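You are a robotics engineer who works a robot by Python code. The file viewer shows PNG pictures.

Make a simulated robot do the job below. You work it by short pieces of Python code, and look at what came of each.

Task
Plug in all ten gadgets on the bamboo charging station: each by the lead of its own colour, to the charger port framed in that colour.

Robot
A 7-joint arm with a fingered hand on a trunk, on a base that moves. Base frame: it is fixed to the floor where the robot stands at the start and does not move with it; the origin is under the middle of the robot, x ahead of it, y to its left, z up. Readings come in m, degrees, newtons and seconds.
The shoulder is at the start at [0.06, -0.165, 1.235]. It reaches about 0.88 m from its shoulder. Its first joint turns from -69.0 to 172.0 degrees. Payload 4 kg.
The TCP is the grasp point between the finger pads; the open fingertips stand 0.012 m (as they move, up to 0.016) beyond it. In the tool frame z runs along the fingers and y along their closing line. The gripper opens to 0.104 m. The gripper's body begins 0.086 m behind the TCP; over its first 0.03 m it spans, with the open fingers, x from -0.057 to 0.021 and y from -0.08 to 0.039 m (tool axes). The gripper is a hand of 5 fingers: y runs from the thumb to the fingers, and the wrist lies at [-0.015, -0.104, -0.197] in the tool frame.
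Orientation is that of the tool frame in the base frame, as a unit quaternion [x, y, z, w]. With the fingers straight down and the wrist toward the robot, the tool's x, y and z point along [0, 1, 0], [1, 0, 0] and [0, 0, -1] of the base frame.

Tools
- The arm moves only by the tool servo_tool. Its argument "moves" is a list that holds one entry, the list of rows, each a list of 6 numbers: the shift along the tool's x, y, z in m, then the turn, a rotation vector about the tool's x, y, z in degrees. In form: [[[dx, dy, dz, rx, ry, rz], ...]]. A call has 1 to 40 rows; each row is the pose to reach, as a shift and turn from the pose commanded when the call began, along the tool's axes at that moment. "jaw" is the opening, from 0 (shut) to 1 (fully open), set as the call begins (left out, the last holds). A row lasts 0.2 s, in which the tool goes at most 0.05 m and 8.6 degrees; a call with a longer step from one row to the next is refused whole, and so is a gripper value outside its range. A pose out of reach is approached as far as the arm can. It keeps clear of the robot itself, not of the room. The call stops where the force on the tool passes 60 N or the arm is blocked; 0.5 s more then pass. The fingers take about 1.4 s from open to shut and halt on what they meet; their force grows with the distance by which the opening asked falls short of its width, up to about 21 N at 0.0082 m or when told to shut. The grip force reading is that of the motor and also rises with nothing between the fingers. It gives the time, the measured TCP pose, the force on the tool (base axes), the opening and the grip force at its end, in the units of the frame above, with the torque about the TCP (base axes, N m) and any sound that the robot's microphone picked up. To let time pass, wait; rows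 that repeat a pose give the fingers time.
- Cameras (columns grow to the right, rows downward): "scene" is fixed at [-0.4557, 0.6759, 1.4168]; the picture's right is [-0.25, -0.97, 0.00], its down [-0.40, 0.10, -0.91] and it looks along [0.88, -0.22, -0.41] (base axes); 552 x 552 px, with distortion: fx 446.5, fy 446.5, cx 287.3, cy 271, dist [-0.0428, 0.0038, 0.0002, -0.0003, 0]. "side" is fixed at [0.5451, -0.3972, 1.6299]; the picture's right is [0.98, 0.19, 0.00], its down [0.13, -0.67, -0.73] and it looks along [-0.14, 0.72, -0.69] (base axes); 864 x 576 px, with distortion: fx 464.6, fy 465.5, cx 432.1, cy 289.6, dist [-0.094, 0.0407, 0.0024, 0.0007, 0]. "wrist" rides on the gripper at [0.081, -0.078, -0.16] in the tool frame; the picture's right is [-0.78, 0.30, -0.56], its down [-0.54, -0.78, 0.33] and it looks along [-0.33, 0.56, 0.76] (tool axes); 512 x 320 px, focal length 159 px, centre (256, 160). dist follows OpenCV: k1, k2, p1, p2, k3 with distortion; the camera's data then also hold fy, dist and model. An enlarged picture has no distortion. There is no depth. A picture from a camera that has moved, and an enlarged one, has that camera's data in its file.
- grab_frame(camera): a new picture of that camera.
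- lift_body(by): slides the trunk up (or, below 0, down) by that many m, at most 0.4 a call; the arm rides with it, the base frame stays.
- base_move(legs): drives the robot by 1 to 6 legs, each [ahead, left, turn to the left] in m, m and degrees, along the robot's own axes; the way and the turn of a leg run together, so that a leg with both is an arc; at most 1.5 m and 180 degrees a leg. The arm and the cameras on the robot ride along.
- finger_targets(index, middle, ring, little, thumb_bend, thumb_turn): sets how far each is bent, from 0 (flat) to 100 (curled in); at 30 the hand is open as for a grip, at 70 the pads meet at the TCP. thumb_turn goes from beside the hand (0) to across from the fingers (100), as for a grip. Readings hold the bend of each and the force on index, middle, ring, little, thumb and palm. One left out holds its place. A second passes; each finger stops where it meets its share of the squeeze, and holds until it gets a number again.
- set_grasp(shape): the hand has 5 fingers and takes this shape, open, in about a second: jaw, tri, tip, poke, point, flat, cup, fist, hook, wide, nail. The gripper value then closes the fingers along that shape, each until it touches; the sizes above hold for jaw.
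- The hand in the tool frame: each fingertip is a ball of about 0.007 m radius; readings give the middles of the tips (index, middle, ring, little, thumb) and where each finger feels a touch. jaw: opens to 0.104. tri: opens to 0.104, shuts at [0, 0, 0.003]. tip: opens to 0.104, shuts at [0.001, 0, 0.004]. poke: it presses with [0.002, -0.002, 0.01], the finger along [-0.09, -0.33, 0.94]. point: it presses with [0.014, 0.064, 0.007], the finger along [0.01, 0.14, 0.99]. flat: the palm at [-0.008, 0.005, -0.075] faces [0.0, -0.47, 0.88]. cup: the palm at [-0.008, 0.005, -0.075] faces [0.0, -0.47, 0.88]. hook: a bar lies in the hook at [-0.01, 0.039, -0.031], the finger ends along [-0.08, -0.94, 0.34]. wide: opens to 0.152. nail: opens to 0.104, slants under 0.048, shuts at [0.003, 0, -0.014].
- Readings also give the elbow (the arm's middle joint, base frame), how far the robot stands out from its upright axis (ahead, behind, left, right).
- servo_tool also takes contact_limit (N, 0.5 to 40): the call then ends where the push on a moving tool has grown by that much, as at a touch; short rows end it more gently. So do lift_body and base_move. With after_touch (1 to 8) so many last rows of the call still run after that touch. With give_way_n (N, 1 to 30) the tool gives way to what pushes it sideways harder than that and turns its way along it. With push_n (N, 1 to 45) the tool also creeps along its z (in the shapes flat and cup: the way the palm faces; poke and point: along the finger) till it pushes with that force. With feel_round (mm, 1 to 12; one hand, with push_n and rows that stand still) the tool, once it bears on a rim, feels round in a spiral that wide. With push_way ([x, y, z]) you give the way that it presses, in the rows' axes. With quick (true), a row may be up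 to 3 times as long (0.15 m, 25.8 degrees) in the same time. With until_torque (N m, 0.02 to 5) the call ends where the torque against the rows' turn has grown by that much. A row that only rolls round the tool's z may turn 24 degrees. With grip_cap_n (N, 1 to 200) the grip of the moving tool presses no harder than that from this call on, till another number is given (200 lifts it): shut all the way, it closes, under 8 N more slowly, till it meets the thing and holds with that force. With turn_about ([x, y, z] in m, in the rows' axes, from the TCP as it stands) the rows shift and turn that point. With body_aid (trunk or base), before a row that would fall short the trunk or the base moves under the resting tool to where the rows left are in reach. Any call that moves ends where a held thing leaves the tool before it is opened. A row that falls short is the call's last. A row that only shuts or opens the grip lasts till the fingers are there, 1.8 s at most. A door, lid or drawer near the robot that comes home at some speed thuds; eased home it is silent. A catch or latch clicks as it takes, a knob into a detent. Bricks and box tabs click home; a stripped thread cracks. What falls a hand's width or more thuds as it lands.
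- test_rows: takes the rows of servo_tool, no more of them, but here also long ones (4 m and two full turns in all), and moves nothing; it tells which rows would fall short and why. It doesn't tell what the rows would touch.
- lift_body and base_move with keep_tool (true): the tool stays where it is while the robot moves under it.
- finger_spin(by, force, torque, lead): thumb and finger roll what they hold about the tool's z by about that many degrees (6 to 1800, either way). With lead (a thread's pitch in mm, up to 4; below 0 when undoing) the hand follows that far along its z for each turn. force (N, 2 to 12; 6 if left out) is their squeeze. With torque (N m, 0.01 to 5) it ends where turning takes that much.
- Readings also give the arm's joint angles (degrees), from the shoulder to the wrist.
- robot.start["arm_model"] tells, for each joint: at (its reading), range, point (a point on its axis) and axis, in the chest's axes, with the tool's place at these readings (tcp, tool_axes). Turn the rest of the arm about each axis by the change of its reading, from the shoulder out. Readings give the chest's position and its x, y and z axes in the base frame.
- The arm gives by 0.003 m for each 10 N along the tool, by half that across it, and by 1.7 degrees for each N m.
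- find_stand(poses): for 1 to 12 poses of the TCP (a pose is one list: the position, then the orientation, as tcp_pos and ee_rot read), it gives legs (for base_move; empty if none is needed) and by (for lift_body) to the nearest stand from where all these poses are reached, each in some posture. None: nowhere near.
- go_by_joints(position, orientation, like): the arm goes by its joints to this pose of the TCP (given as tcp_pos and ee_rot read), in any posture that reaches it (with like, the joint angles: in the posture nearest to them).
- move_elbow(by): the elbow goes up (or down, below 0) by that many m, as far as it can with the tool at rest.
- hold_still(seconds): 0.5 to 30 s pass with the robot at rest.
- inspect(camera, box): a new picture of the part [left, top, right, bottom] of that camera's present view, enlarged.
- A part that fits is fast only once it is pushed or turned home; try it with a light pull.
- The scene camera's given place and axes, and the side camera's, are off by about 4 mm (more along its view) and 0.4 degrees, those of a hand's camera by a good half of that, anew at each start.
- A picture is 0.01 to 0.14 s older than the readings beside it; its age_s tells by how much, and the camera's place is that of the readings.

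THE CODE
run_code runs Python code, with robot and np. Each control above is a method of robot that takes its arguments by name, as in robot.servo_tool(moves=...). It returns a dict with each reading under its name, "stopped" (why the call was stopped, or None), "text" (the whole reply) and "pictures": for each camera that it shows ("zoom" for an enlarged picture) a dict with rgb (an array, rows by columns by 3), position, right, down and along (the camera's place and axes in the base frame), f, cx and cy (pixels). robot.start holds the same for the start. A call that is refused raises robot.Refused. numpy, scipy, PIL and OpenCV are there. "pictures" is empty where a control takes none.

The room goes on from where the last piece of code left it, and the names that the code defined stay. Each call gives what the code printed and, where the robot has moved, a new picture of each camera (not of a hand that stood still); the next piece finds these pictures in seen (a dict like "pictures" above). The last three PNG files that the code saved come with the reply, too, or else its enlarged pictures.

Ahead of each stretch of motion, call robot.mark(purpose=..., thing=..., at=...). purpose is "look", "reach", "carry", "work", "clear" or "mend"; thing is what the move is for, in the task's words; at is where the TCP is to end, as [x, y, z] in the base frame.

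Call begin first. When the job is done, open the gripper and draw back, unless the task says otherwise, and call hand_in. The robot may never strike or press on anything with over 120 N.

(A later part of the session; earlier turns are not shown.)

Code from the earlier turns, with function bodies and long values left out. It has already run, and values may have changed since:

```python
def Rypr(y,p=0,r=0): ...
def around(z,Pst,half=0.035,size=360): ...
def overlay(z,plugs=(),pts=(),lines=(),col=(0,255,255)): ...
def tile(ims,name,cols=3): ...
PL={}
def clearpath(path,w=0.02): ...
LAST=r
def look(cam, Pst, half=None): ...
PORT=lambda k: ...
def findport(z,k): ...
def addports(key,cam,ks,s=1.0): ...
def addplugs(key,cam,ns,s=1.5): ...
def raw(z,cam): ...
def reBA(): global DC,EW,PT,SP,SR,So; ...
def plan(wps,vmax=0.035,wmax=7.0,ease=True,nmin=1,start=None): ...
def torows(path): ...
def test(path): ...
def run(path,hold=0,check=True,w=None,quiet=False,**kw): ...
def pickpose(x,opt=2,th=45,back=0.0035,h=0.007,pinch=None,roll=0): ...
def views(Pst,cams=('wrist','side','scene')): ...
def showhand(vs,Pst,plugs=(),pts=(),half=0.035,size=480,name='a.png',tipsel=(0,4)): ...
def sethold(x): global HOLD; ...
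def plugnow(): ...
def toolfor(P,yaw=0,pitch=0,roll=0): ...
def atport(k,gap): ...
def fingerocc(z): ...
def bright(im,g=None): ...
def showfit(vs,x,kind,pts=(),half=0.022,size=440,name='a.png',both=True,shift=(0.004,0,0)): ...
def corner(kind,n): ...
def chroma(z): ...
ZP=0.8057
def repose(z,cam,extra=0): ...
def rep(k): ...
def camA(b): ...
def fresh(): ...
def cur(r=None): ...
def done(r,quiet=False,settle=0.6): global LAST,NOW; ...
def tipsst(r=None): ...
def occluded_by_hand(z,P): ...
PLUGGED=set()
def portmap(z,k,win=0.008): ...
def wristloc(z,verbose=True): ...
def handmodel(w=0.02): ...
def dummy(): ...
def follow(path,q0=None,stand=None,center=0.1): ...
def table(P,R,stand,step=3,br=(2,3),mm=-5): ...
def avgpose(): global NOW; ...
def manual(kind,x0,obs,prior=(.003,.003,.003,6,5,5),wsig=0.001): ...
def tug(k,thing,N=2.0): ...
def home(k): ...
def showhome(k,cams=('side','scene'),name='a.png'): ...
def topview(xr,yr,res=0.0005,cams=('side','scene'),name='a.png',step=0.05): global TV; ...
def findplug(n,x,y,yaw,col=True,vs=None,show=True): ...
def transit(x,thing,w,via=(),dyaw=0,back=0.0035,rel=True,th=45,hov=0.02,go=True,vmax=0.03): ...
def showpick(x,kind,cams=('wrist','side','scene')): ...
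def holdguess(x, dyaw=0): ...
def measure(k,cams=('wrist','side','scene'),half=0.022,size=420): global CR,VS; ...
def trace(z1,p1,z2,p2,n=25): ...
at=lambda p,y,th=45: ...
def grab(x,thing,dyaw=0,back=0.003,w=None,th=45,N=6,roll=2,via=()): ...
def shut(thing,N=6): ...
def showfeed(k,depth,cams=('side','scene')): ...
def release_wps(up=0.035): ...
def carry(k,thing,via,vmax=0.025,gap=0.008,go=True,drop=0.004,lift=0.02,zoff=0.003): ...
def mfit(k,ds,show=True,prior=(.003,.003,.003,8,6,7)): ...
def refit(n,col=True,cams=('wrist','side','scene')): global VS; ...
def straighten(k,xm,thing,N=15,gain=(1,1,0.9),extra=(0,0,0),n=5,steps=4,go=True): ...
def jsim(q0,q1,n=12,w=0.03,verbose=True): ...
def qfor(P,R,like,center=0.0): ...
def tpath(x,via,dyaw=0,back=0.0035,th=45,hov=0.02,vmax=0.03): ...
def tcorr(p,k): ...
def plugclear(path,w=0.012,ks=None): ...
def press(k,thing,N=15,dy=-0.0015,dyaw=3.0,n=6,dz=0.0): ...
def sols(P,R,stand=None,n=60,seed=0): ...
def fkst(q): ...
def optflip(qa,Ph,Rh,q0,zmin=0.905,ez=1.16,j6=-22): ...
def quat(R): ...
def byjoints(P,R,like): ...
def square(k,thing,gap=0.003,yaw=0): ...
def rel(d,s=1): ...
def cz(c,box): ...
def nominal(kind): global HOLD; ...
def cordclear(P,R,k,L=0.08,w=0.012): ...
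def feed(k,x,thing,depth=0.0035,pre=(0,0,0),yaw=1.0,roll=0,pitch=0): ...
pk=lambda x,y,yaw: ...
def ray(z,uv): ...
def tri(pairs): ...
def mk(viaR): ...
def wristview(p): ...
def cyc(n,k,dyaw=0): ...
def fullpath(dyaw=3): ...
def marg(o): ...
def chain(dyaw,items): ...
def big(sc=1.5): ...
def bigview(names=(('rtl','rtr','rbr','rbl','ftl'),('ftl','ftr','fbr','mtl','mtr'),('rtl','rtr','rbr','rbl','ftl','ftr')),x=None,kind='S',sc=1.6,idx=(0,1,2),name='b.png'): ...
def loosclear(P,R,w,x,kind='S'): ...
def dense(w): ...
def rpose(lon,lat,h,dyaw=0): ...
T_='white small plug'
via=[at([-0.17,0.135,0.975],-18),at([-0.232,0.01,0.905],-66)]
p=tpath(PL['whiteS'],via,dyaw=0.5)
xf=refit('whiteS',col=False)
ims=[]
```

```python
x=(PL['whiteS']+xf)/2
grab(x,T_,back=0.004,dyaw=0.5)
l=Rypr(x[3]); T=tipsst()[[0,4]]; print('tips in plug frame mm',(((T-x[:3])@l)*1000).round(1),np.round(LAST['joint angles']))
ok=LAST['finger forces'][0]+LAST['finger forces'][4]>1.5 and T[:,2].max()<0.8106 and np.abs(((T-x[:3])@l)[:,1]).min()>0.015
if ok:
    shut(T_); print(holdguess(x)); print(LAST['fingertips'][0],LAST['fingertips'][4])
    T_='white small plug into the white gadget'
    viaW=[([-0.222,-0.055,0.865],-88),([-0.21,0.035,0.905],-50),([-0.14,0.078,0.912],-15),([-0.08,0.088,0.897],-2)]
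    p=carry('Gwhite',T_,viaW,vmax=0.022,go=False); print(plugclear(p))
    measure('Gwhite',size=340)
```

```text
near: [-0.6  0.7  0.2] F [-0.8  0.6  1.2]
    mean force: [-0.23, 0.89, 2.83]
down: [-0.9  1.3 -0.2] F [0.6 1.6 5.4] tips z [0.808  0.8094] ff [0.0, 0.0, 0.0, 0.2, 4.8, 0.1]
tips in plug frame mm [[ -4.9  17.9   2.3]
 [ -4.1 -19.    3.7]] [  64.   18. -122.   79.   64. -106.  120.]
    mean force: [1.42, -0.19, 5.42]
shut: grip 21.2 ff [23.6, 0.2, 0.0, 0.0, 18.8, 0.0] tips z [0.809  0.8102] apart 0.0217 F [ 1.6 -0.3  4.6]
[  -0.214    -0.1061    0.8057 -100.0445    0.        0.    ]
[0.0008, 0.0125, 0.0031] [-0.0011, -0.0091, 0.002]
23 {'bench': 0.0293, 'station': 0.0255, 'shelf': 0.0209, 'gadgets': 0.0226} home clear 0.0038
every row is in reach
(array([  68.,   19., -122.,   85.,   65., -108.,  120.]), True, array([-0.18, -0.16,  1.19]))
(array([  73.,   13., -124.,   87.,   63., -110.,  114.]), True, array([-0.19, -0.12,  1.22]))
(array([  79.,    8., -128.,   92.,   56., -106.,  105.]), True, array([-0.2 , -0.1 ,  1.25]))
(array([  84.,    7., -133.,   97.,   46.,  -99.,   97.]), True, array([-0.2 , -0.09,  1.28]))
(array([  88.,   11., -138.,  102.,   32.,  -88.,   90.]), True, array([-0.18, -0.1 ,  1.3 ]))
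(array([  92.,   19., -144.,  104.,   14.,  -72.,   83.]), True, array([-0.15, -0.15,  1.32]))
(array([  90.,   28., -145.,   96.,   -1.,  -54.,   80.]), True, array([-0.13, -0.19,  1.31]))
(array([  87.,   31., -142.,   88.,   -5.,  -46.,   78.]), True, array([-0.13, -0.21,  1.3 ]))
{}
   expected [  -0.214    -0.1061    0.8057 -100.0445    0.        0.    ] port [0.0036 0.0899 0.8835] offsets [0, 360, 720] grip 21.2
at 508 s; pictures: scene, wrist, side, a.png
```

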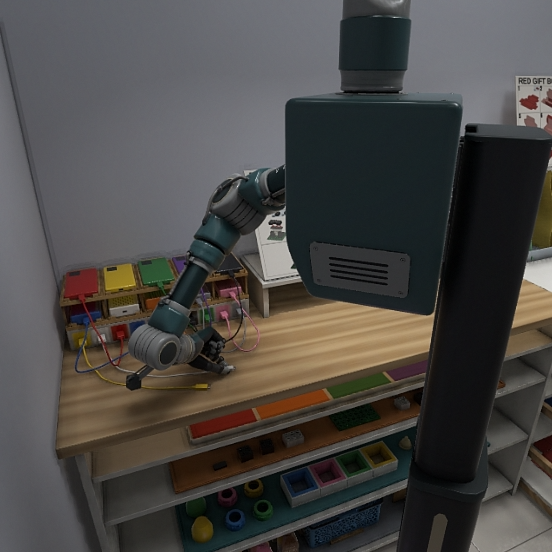

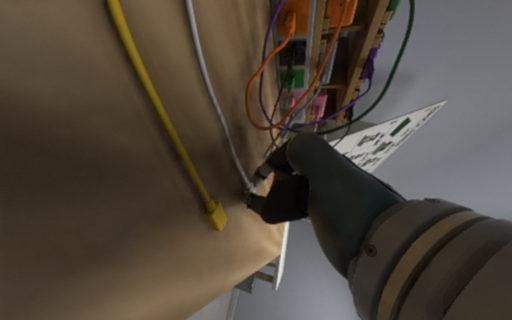

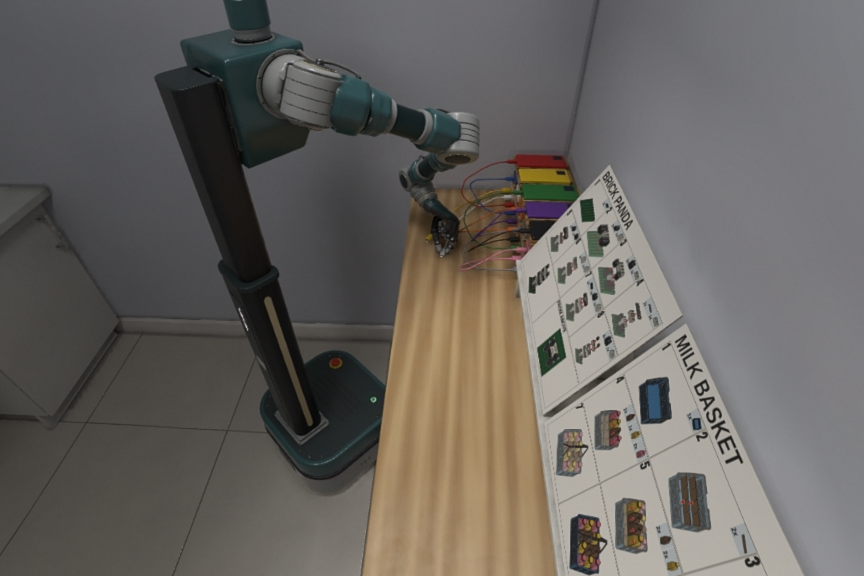

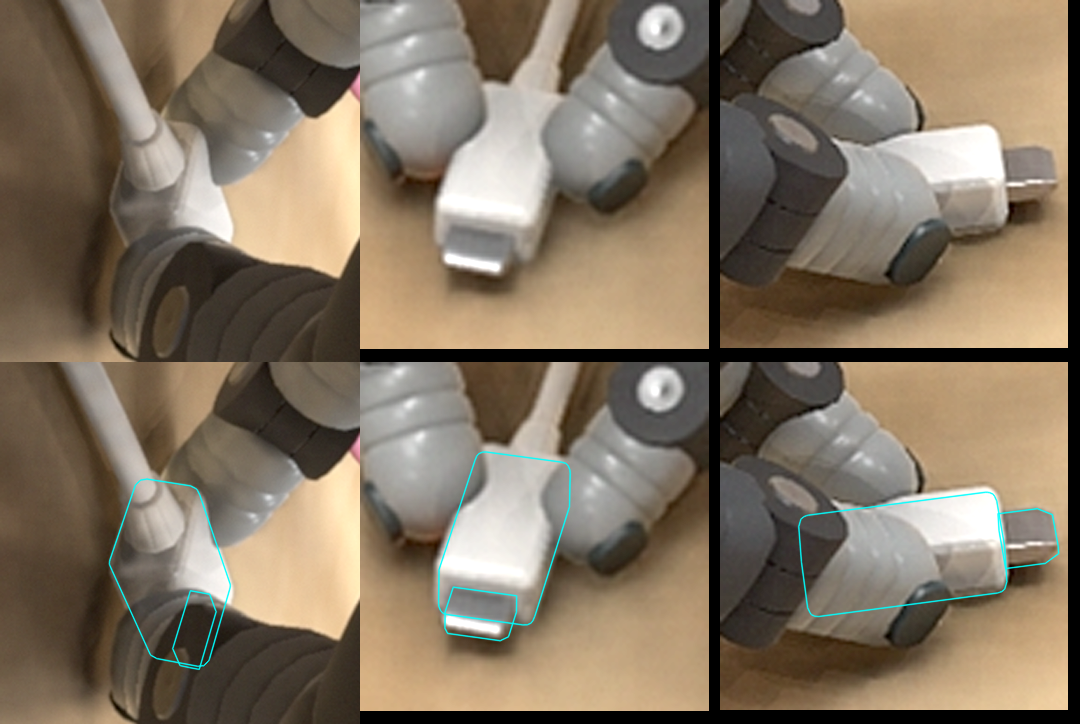

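```python
carry('Gwhite',T_,viaW,vmax=0.021)
print(LAST['finger forces'],LAST['fingertips'][0],LAST['fingertips'][4])
measure('Gwhite'); bigview(sc=1.5)
```

```text
23 {'bench': 0.0288, 'station': 0.0255, 'shelf': 0.0209, 'gadgets': 0.0226} home clear 0.0038
t 513.3 | P [-0.032   0.089   0.8891] (settled [ 0.9  2.3 -0.4] ) F [ 0.4 -0.2 -0.5] w 0.0079 grip 9.3 q [  76   40 -122   88   -5  -45   60] elb [-0.13 -0.26  1.25]
    off mm [-1.7  1.  -2.9] deg [0.  0.3 0.2]
[8.8, 0.0, 0.1, 0.1, 8.9, 0.0] [0.0007, 0.0116, 0.0038] [-0.0001, -0.011, 0.0024]
   expected [-0.0258  0.0898  0.8837  0.1297  0.2822  0.0061] port [0.0036 0.0899 0.8835] offsets [0, 432, 864] grip 9.3
0 rtl (223, 89); 0 rtr (192, 187); 0 rbr (126, 176); 0 rbl (159, 79); 0 ftl (261, 197); 
1 ftl (294, 158); 1 ftr (304, 217); 1 fbr (295, 276); 1 mtl (364, 196); 1 mtr (370, 231); 
2 rtl (166, 272); 2 rtr (284, 251); 2 rbr (295, 311); 2 rbl (176, 333); 2 ftl (150, 164); 2 ftr (266, 143);
at 513 s; pictures: scene, wrist, side, a.png, b.png
```

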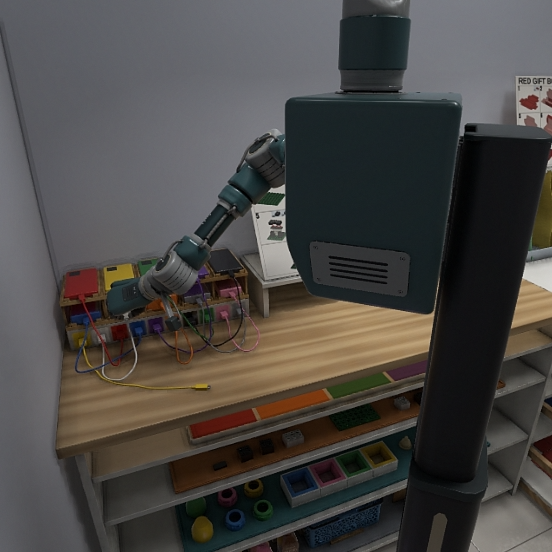

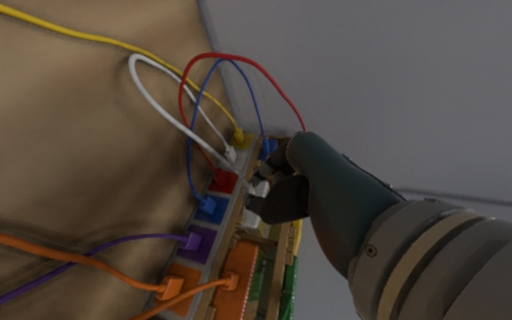

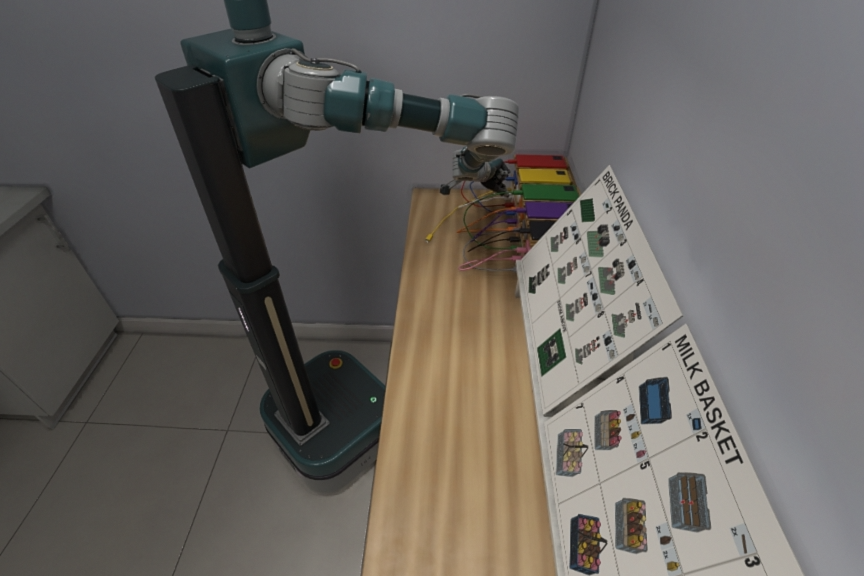

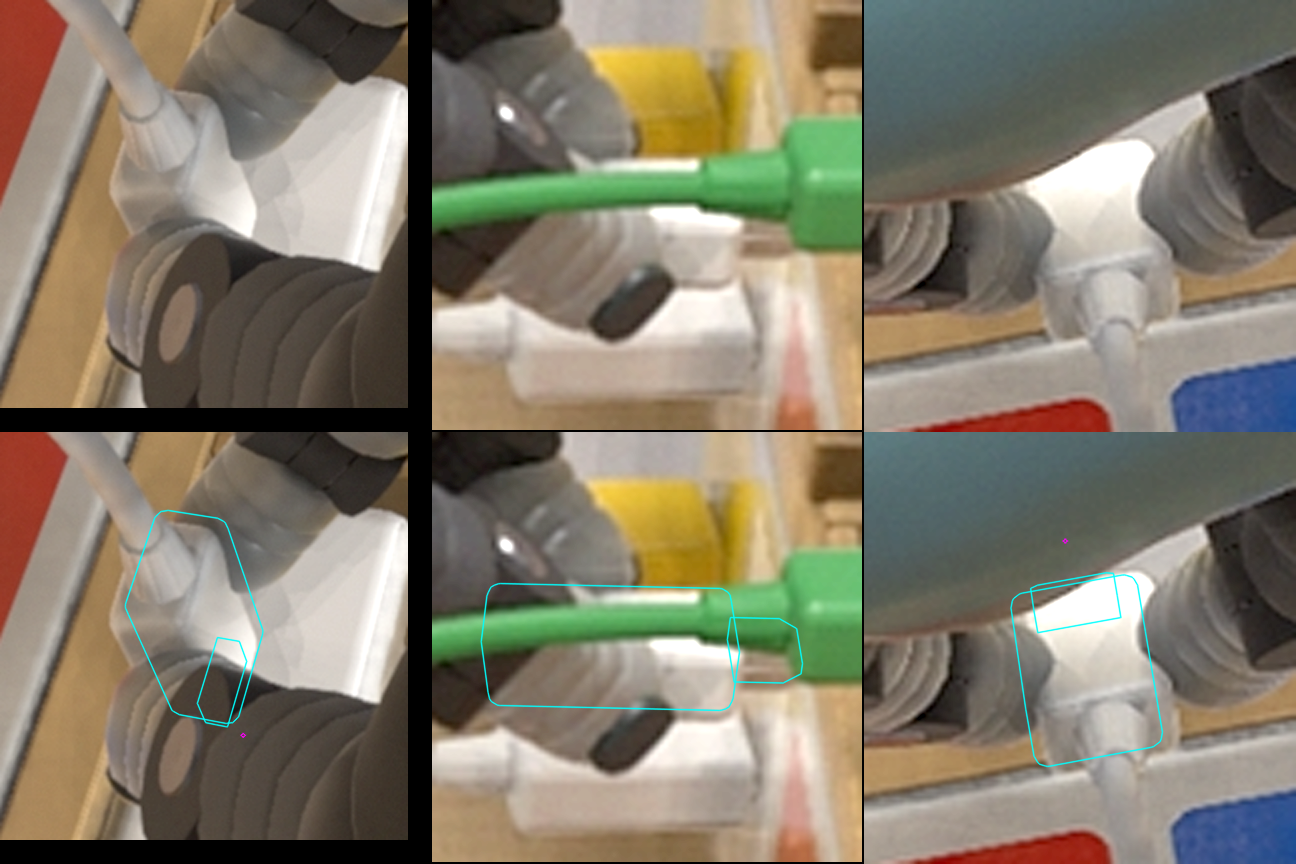

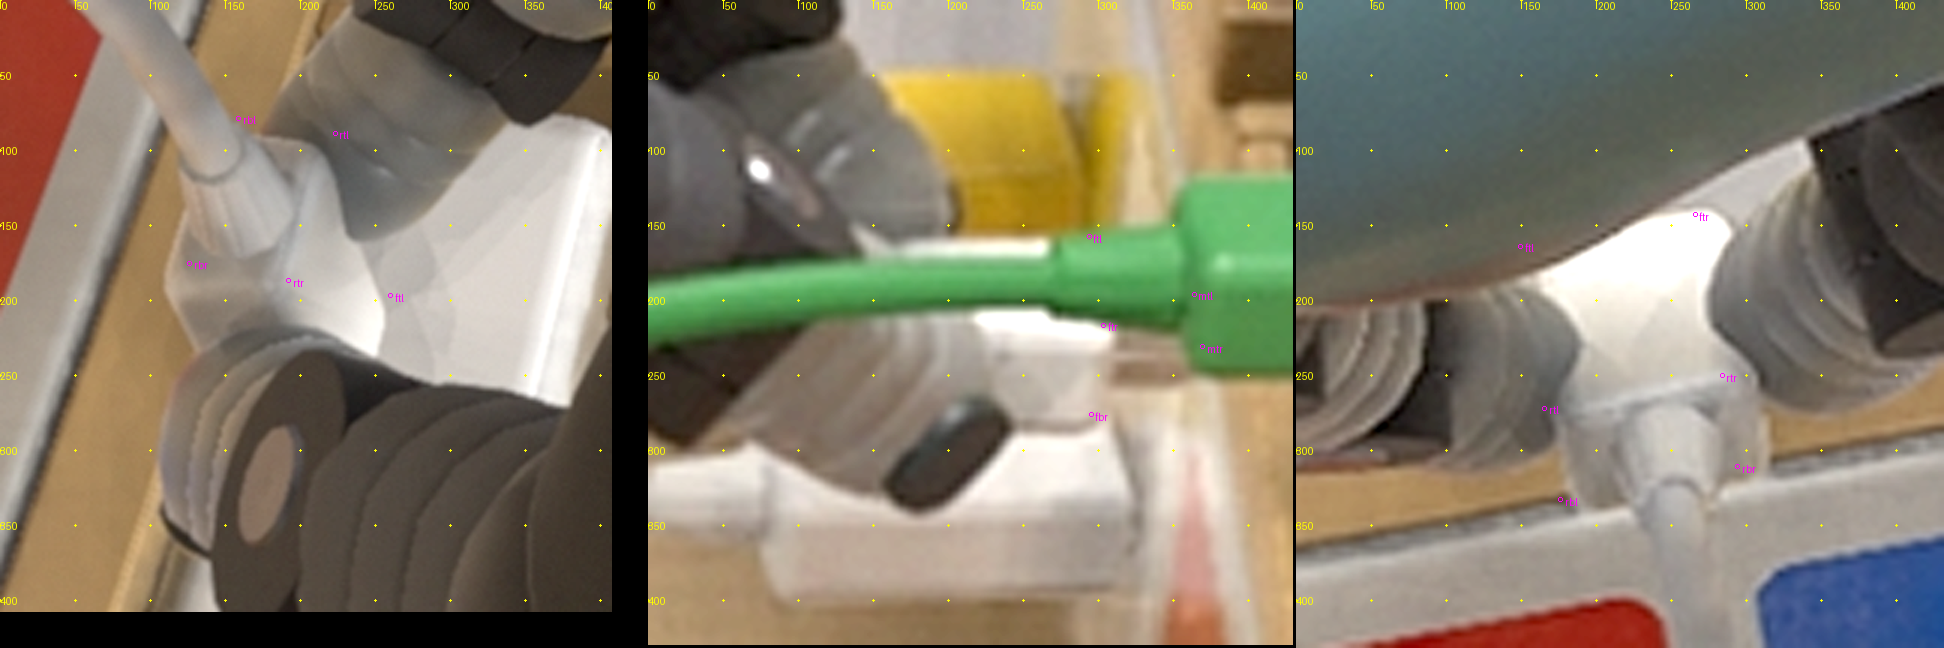

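```python
xm=mfit('Gwhite',[dict(rtl=(212,100),rtr=(180,200),rbr=(114,189),ftl=(253,208)),dict(ftr=(307,223),fbr=(299,281)),dict(rtl=(181,275),rtr=(301,252),rbr=(311,313),rbl=(190,335),ftr=(283,145))],prior=(.003,.003,.003,10,6,10))
# check the port's place in the wrist-free views
z=look('scene',PORT('Gyellow')); a=around(z,PORT('Gyellow'),0.02,320); a['rgb']=bright(a['rgb']); tile([overlay(a,[],[PORT('Gyellow')])],'b.png',1)
```

```text
res [-0.2  0.2 -0.1 -0.1 -0.  -0.2  0.4  0.  -0.6  0.6 -0.2  1.1  0.2 -0.2 -0.4  0.2 -0.4 -0.1  0.6 -0.2 -1.1 -1.2] wrist shift [-0.  -0.1 -0.3]
   fit [-0.0257  0.0884  0.8834  0.3815 -0.8421  0.1968] tip vs port [-10.1  -1.4   0.2]
at 513 s; pictures: a.png, b.png
```

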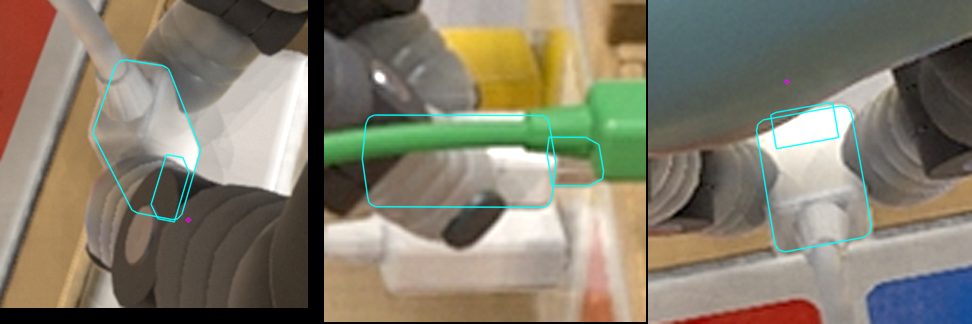

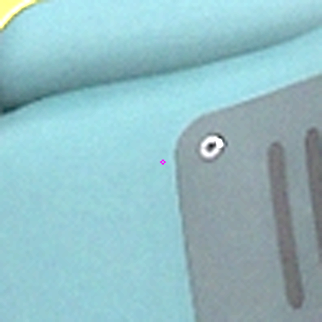

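```python
feed('Gwhite',xm,T_,depth=0.0033,yaw=0,roll=1,pre=(0,-0.0004,-0.0002))
measure('Gwhite'); bigview(sc=1.5)
```

```text
feed: F [-3.1 -0.5 -0.3] [0.0015, 0.0116, 0.0043] [-0.0001, -0.011, 0.0024]
   tip vs port mm [ 3.7 -0.6 -0.1] (home at 6.8) ypr [-0.1  0.1  0.9] ff 14.2 13.7 tq [0.   0.02 0.  ]
   expected [-0.012   0.0893  0.8834 -0.0522  0.0744  0.934 ] port [0.0036 0.0899 0.8835] offsets [0, 430, 860] grip 19.9
0 rtl (220, 90); 0 rtr (189, 189); 0 rbr (123, 178); 0 rbl (156, 80); 0 ftl (263, 198); 
1 ftl (296, 157); 1 ftr (306, 217); 1 fbr (297, 276); 1 mtl (366, 195); 1 mtr (372, 231); 
2 rtl (163, 266); 2 rtr (280, 246); 2 rbr (289, 307); 2 rbl (172, 326); 2 ftl (148, 159); 2 ftr (263, 140);
at 516 s; pictures: scene, wrist, side, a.png, b.png
```

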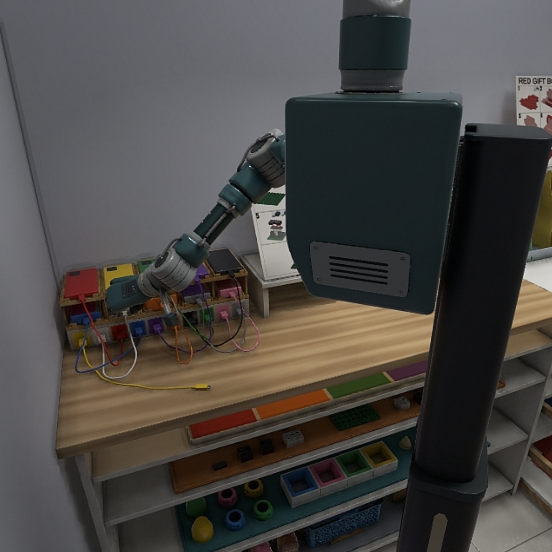

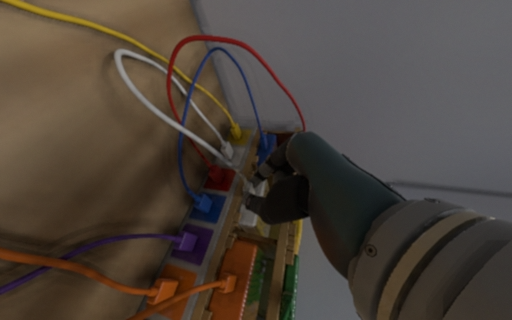

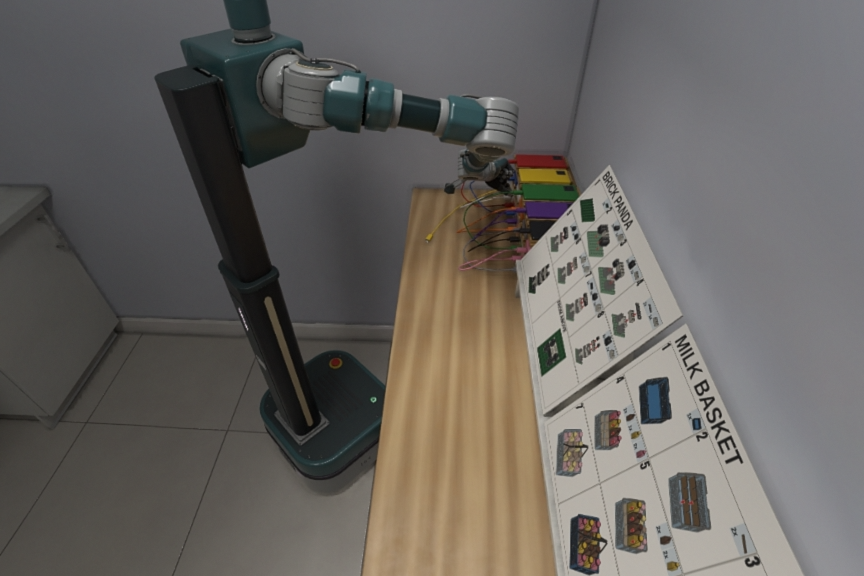

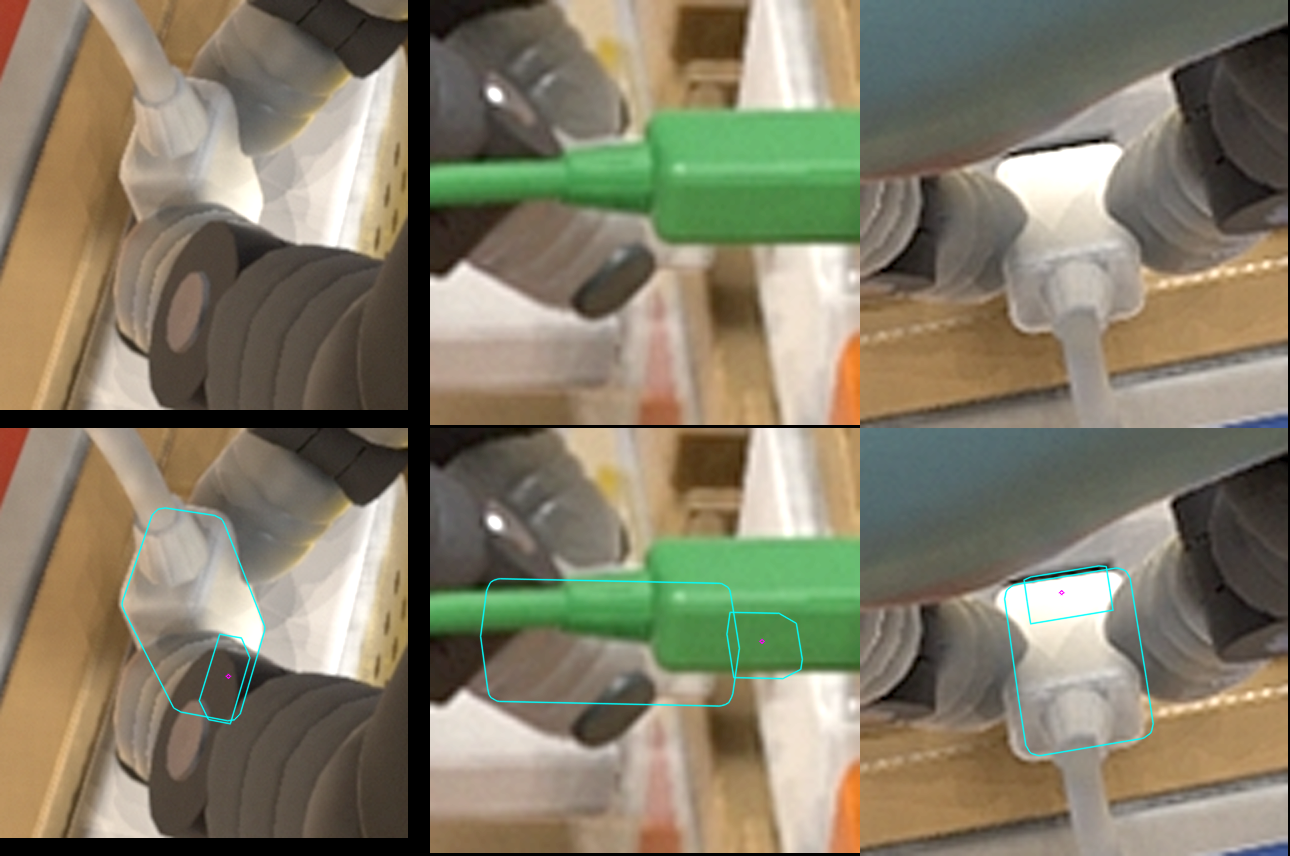

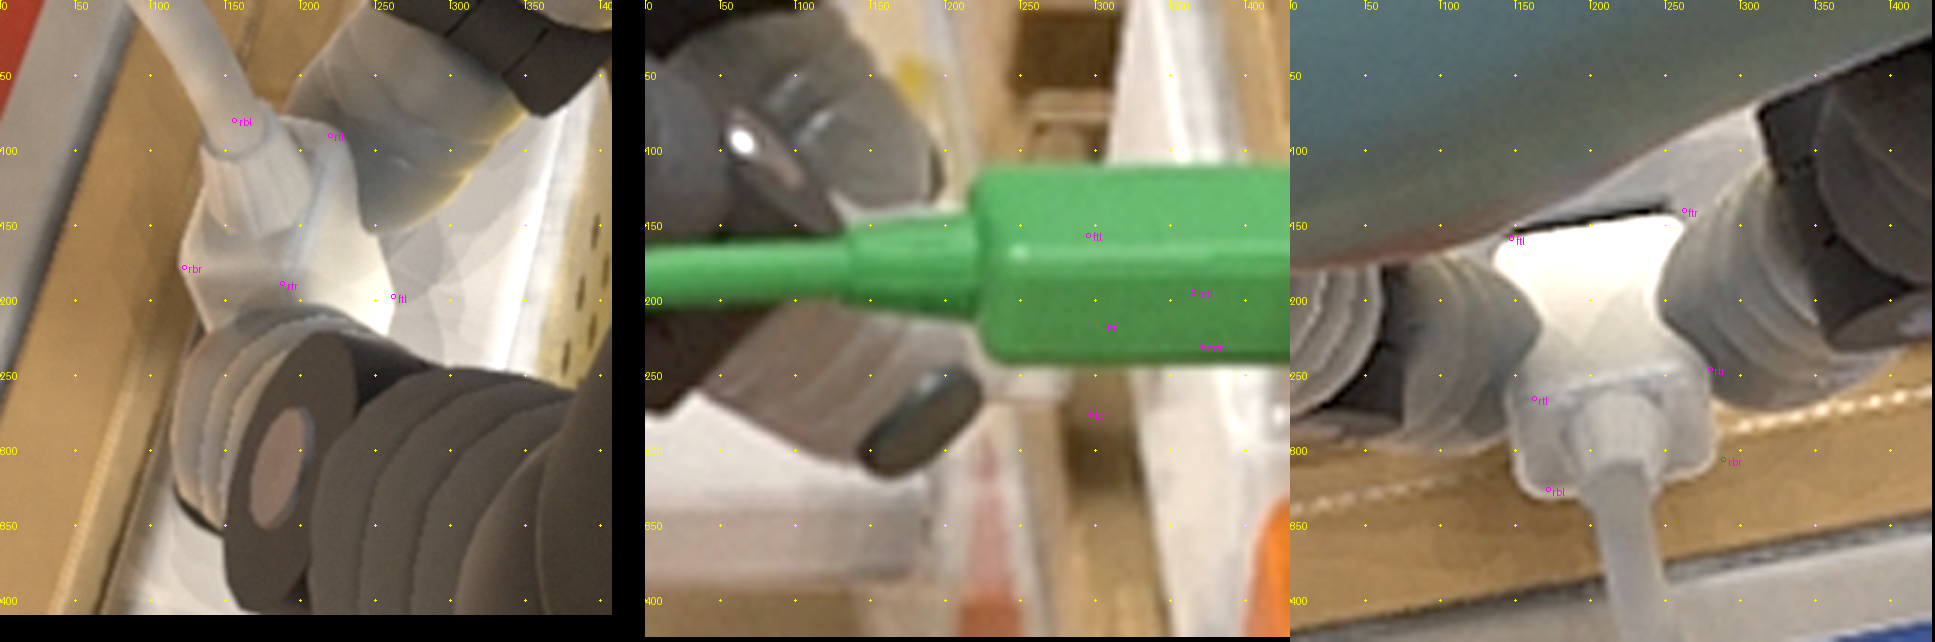

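```python
xq=mfit('Gwhite',[dict(rtl=(225,88),rtr=(192,187),rbr=(124,174),ftl=(260,198)),dict(fbr=(278,264)),dict(rtl=(150,267),rtr=(272,250),rbr=(280,308),rbl=(160,327),ftl=(142,166),ftr=(258,147))],prior=(.003,.003,.003,10,6,10))
```

```text
res [-0.3 -0.2 -0.2 -0.2  0.3  0.1  0.4 -0.1 -0.4  1.4  0.7 -0.1 -0.7 -0.7 -0.4  0.4  0.5  0.3 -0.3 -0.8 -0.4 -0.4] wrist shift [ 0.5 -1.3 -0.3]
   fit [-0.0139  0.0902  0.8842 -0.7512  1.3614  1.2083] tip vs port [ 1.8 -0.   0.2]
at 516 s; pictures: a.png
```

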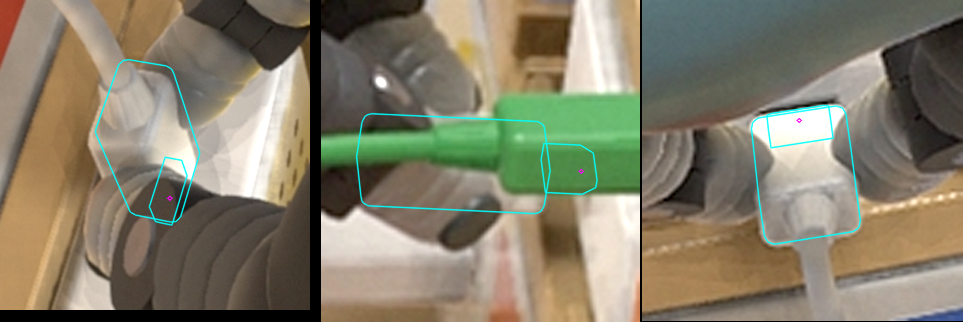

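```python
if press('Gwhite',T_,N=15,dy=-0.0014,dyaw=1.0,n=7,dz=0.0002):
    tug('Gwhite',T_); PLUGGED.add('Gwhite')
showhome('Gwhite')
```

```text
mean force: [-11.14, -3.01, 1.98] / heard: snap
   press: F [-13.4  -0.9   3.3]
   tip vs port mm [11.1  0.3 -0.6] (home at 6.8) ypr [1.4 0.5 1.3] ff 21.9 23.6 tq [-0.03  0.05  0.02]
    mean force: [-0.9, 0.58, 0.06]
   tug: F [ 4.4  1.  -2.4]
   tip vs port mm [ 5.9 -1.1 -0.6] (home at 6.8) ypr [0.8 0.  1.3] ff 19.8 19.1 tq [-0.02  0.03  0.01]
at 519 s; pictures: scene, wrist, side, a.png
```

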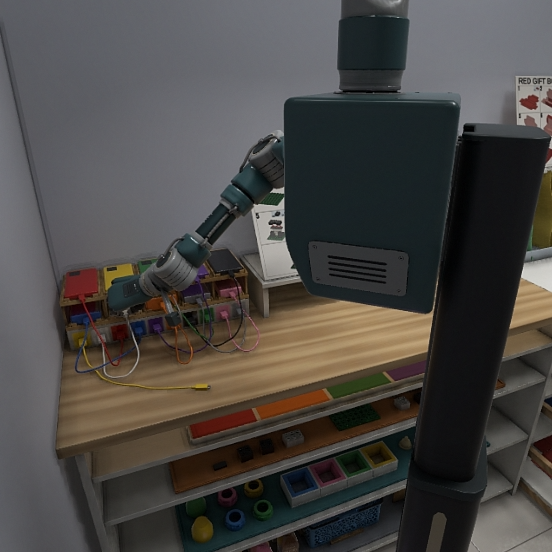

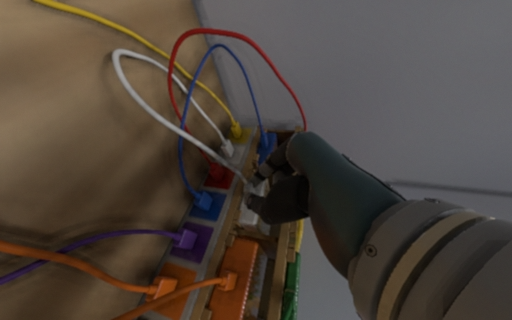

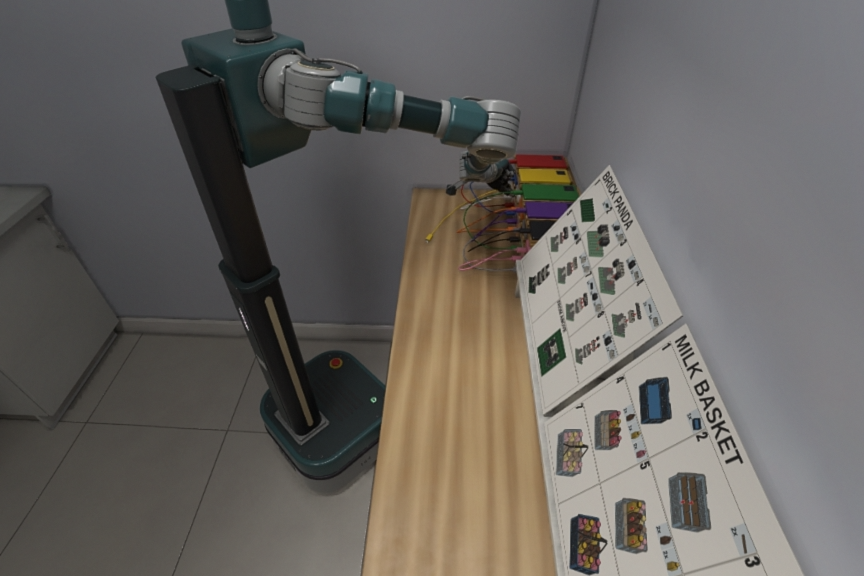

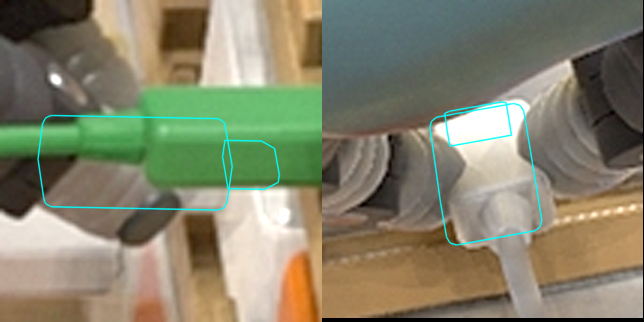

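```python
topview((-0.33,0.02),(-0.22,0.25),0.0006,['side','scene'])
findplug('yellowS',*PL['yellowS'][[0,1,3]],True)
via=[at([-0.17,0.08,0.935],-18),at([-0.245,0.035,0.895],-68)]
p=tpath(PL['yellowS'],via,dyaw=1); print(len(p),test(p),plugclear(p[3:],0.022),clearpath(p[3:],0.022))
xx=PL['yellowS'].copy(); xx[3]+=1
print(test(p+[pickpose(xx,h=0.006,back=0.004,roll=2)]))
```

```text
yellowS [  -0.2554   -0.0373    0.8057 -110.8936    0.        0.    ] [32, 56] 0.47
24 every row is in reach {} {'bench': np.float64(0.0118), 'wall': np.float64(0.034), 'riser': np.float64(0.2534), 'leg': np.float64(0.2669), 'station': np.float64(0.0582), 'shelf': np.float64(0.0358), 'gadgets': np.float64(0.0384), 'board': np.float64(0.2558)}
every row is in reach
at 519 s; pictures: scene, wrist, side, a.png, b.png
```

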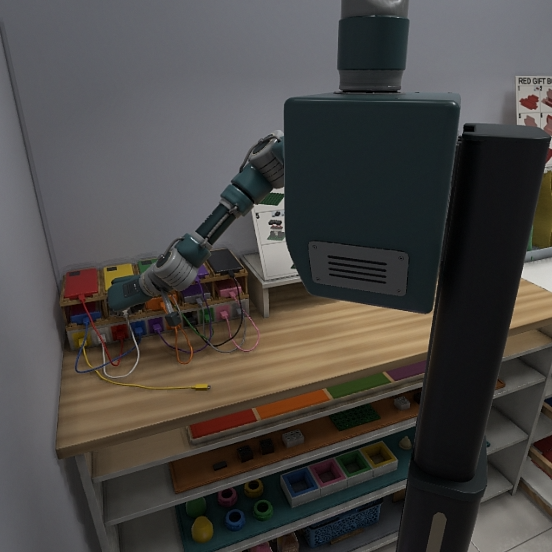

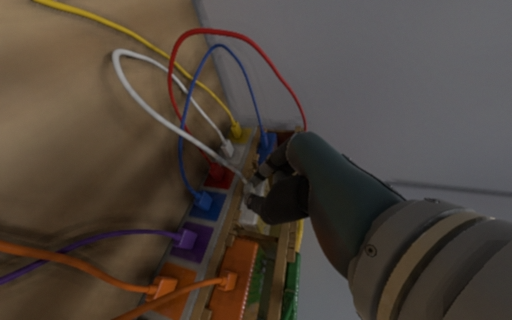

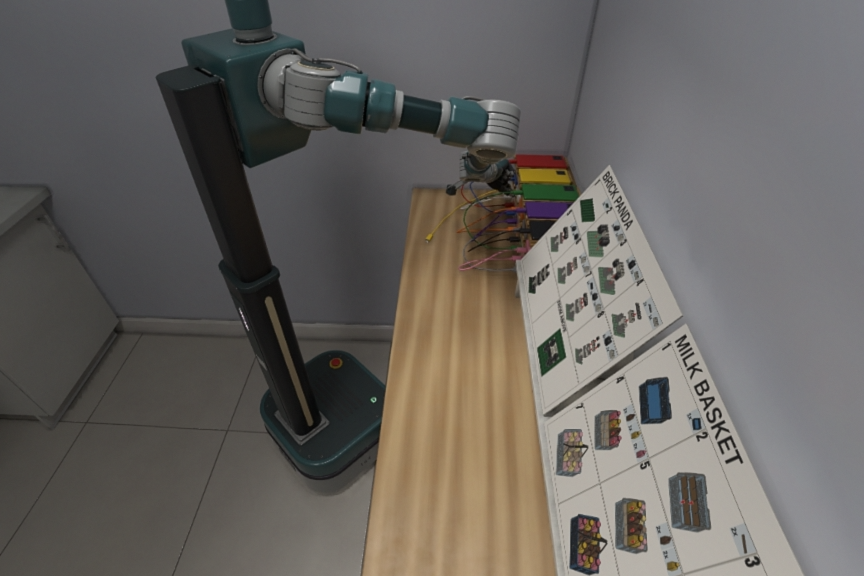

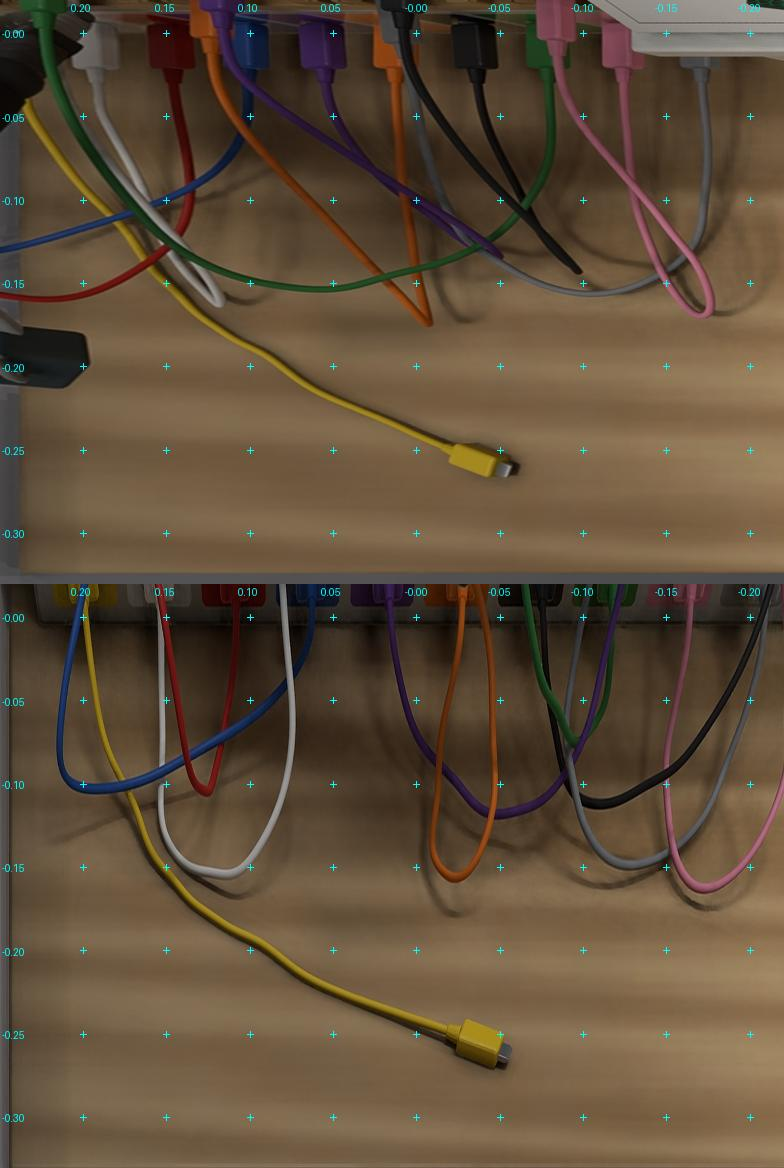

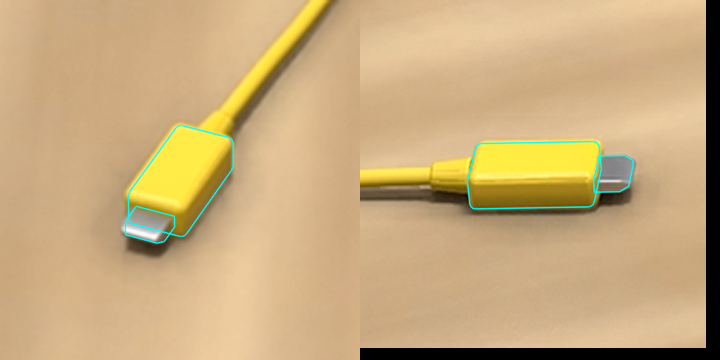

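```python
T_='yellow small plug'
via=[at([-0.17,0.075,0.935],-18),at([-0.245,0.01,0.89],-66)]
transit(PL['yellowS'],T_,0.022,via=via,dyaw=1)
xf=refit('yellowS')
ims=[]
for k in ('Gwhite','Gyellow'):
    z=look('scene',home(k)[:3]); a=around(z,home(k)[:3]+[0.008,0,0],0.022,400); a['rgb']=bright(a['rgb']); ims.append(overlay(a,[('S',home(k))] if k=='Gwhite' else [],[PORT(k)]))
tile(ims,'b.png',2)
```

```text
24 {'bench': 0.0118, 'wall': 0.0419, 'riser': 0.2534, 'leg': 0.2669, 'station': 0.058, 'shelf': 0.0359, 'gadgets': 0.0384, 'board': 0.2559}
t 526.2 | P [-0.2528 -0.031   0.8248] (settled [-0.1 -1.2 -0.1] ) F [ 0.5  0.  -0.3] w 0.02 grip 0.0 q [  64    8 -117   65   74 -109  119] elb [-0.22 -0.11  1.17]
    off mm [-1.7 -2.6  0.7] deg [-0.1  0.   0. ]
yellowS [  -0.2554   -0.0373    0.8057 -110.8936    0.        0.    ] -> [  -0.2564   -0.0362    0.8057 -111.0014    0.        0.    ] [74, 29, 18] 0.26
at 526 s; pictures: scene, wrist, side, a.png, b.png
```

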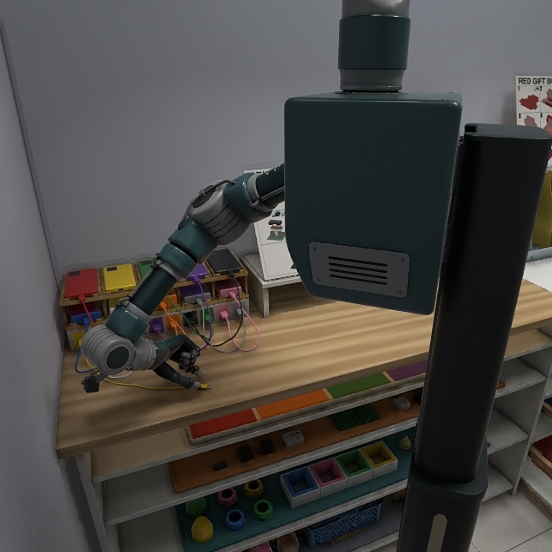

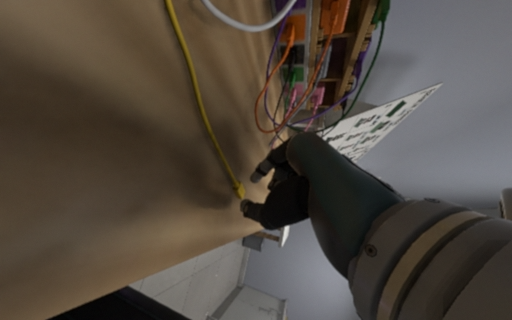

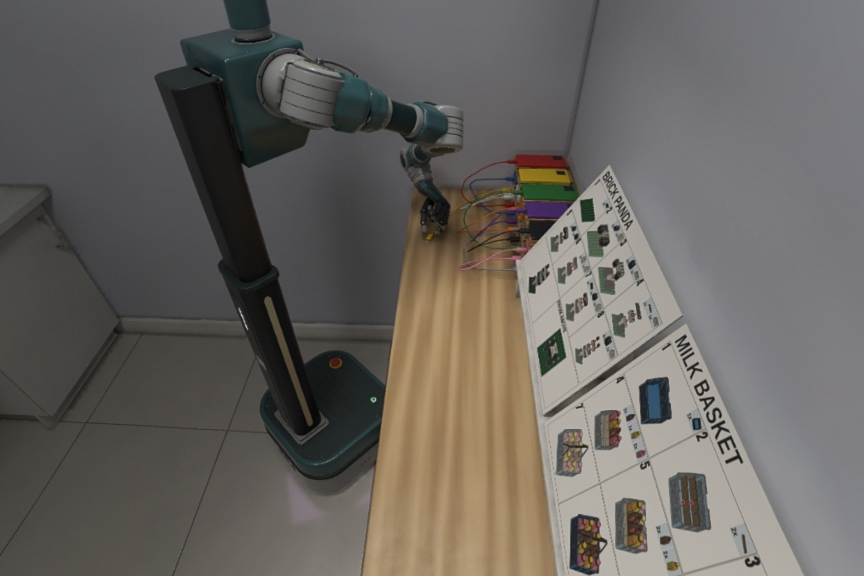

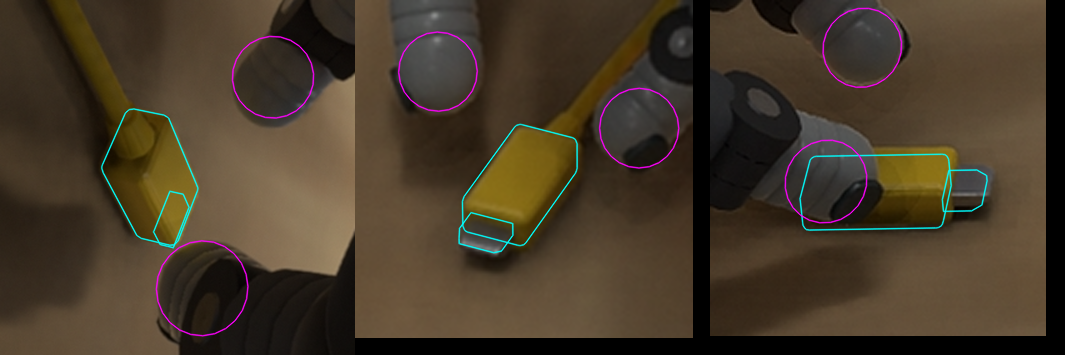

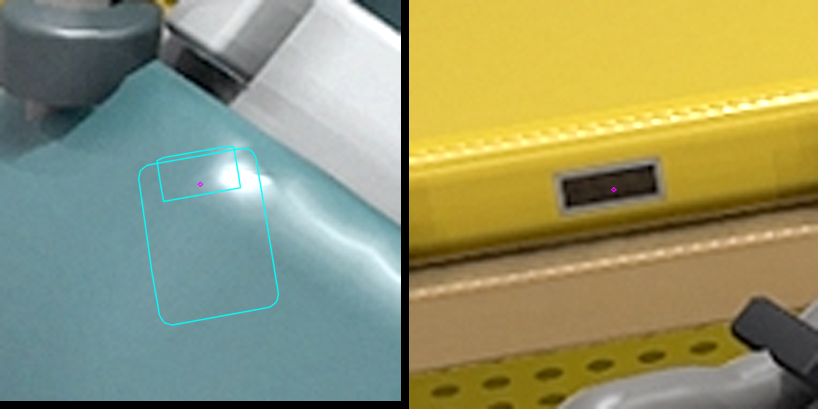

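```python
x=(PL['yellowS']+xf)/2
grab(x,T_,back=0.004,dyaw=1)
l=Rypr(x[3]); T=tipsst()[[0,4]]; print('tips in plug frame mm',(((T-x[:3])@l)*1000).round(1),np.round(LAST['joint angles']))
ok=LAST['finger forces'][0]+LAST['finger forces'][4]>1.5 and T[:,2].max()<0.8106 and np.abs(((T-x[:3])@l)[:,1]).min()>0.0145
if ok:
    shut(T_); print(holdguess(x)); print(LAST['fingertips'][0],LAST['fingertips'][4])
    T_='yellow small plug into the yellow gadget'
    viaY=[([-0.25,-0.005,0.865],-92),([-0.215,0.05,0.925],-52),([-0.14,0.08,0.957],-16),([-0.08,0.088,0.953],-2)]
    p=carry('Gyellow',T_,viaY,vmax=0.022,go=False); print(plugclear(p))
    measure('Gyellow',size=340)
else: xg=refit('yellowS')
```

```text
near: [-0.1  0.9  1. ] F [-0.   0.4  0.3]
    mean force: [-0.15, 0.77, 3.68]
down: [ 0.6  0.9 -0.3] F [0.  0.7 5.1] tips z [0.8081 0.809 ] ff [0.0, 0.0, 0.0, 0.0, 4.3, 0.0]
tips in plug frame mm [[ -5.   17.8   2.4]
 [ -3.9 -17.7   3.3]] [  63.    6. -118.   61.   72. -108.  119.]
    mean force: [0.9, -0.25, 6.14]
shut: grip 20.8 ff [25.8, 0.0, 0.0, 0.1, 19.9, 0.0] tips z [0.8077 0.8102] apart 0.0218 F [ 0.9 -2.3  5.8]
[  -0.2523   -0.038     0.8057 -109.83      0.        0.    ]
[0.0012, 0.0121, 0.0041] [-0.0014, -0.0094, 0.002]
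23 {'bench': 0.0294, 'shelf': 0.0225, 'gadgets': 0.0249} home clear 0.0047
every row is in reach
(array([  66.,    8., -118.,   68.,   74., -111.,  120.]), True, array([-0.22, -0.11,  1.18]))
(array([  73.,    4., -123.,   76.,   69., -110.,  113.]), True, array([-0.23, -0.08,  1.22]))
(array([  80.,    3., -127.,   86.,   62., -106.,  105.]), True, array([-0.22, -0.07,  1.26]))
(array([  87.,    5., -132.,   96.,   52.,  -99.,   97.]), True, array([-0.21, -0.07,  1.29]))
(array([  94.,   11., -137.,  105.,   38.,  -89.,   89.]), True, array([-0.18, -0.1 ,  1.33]))
(array([  98.,   20., -143.,  109.,   20.,  -73.,   82.]), True, array([-0.15, -0.15,  1.36]))
(array([  99.,   30., -146.,  103.,    5.,  -54.,   76.]), True, array([-0.13, -0.21,  1.36]))
(array([  96.,   34., -143.,   96.,    2.,  -46.,   73.]), True, array([-0.12, -0.23,  1.34]))
{}
   expected [  -0.2523   -0.038     0.8057 -109.83      0.        0.    ] port [0.0032 0.0896 0.9434] offsets [0, 360, 720] grip 20.8
at 530 s; pictures: scene, wrist, side, a.png
```

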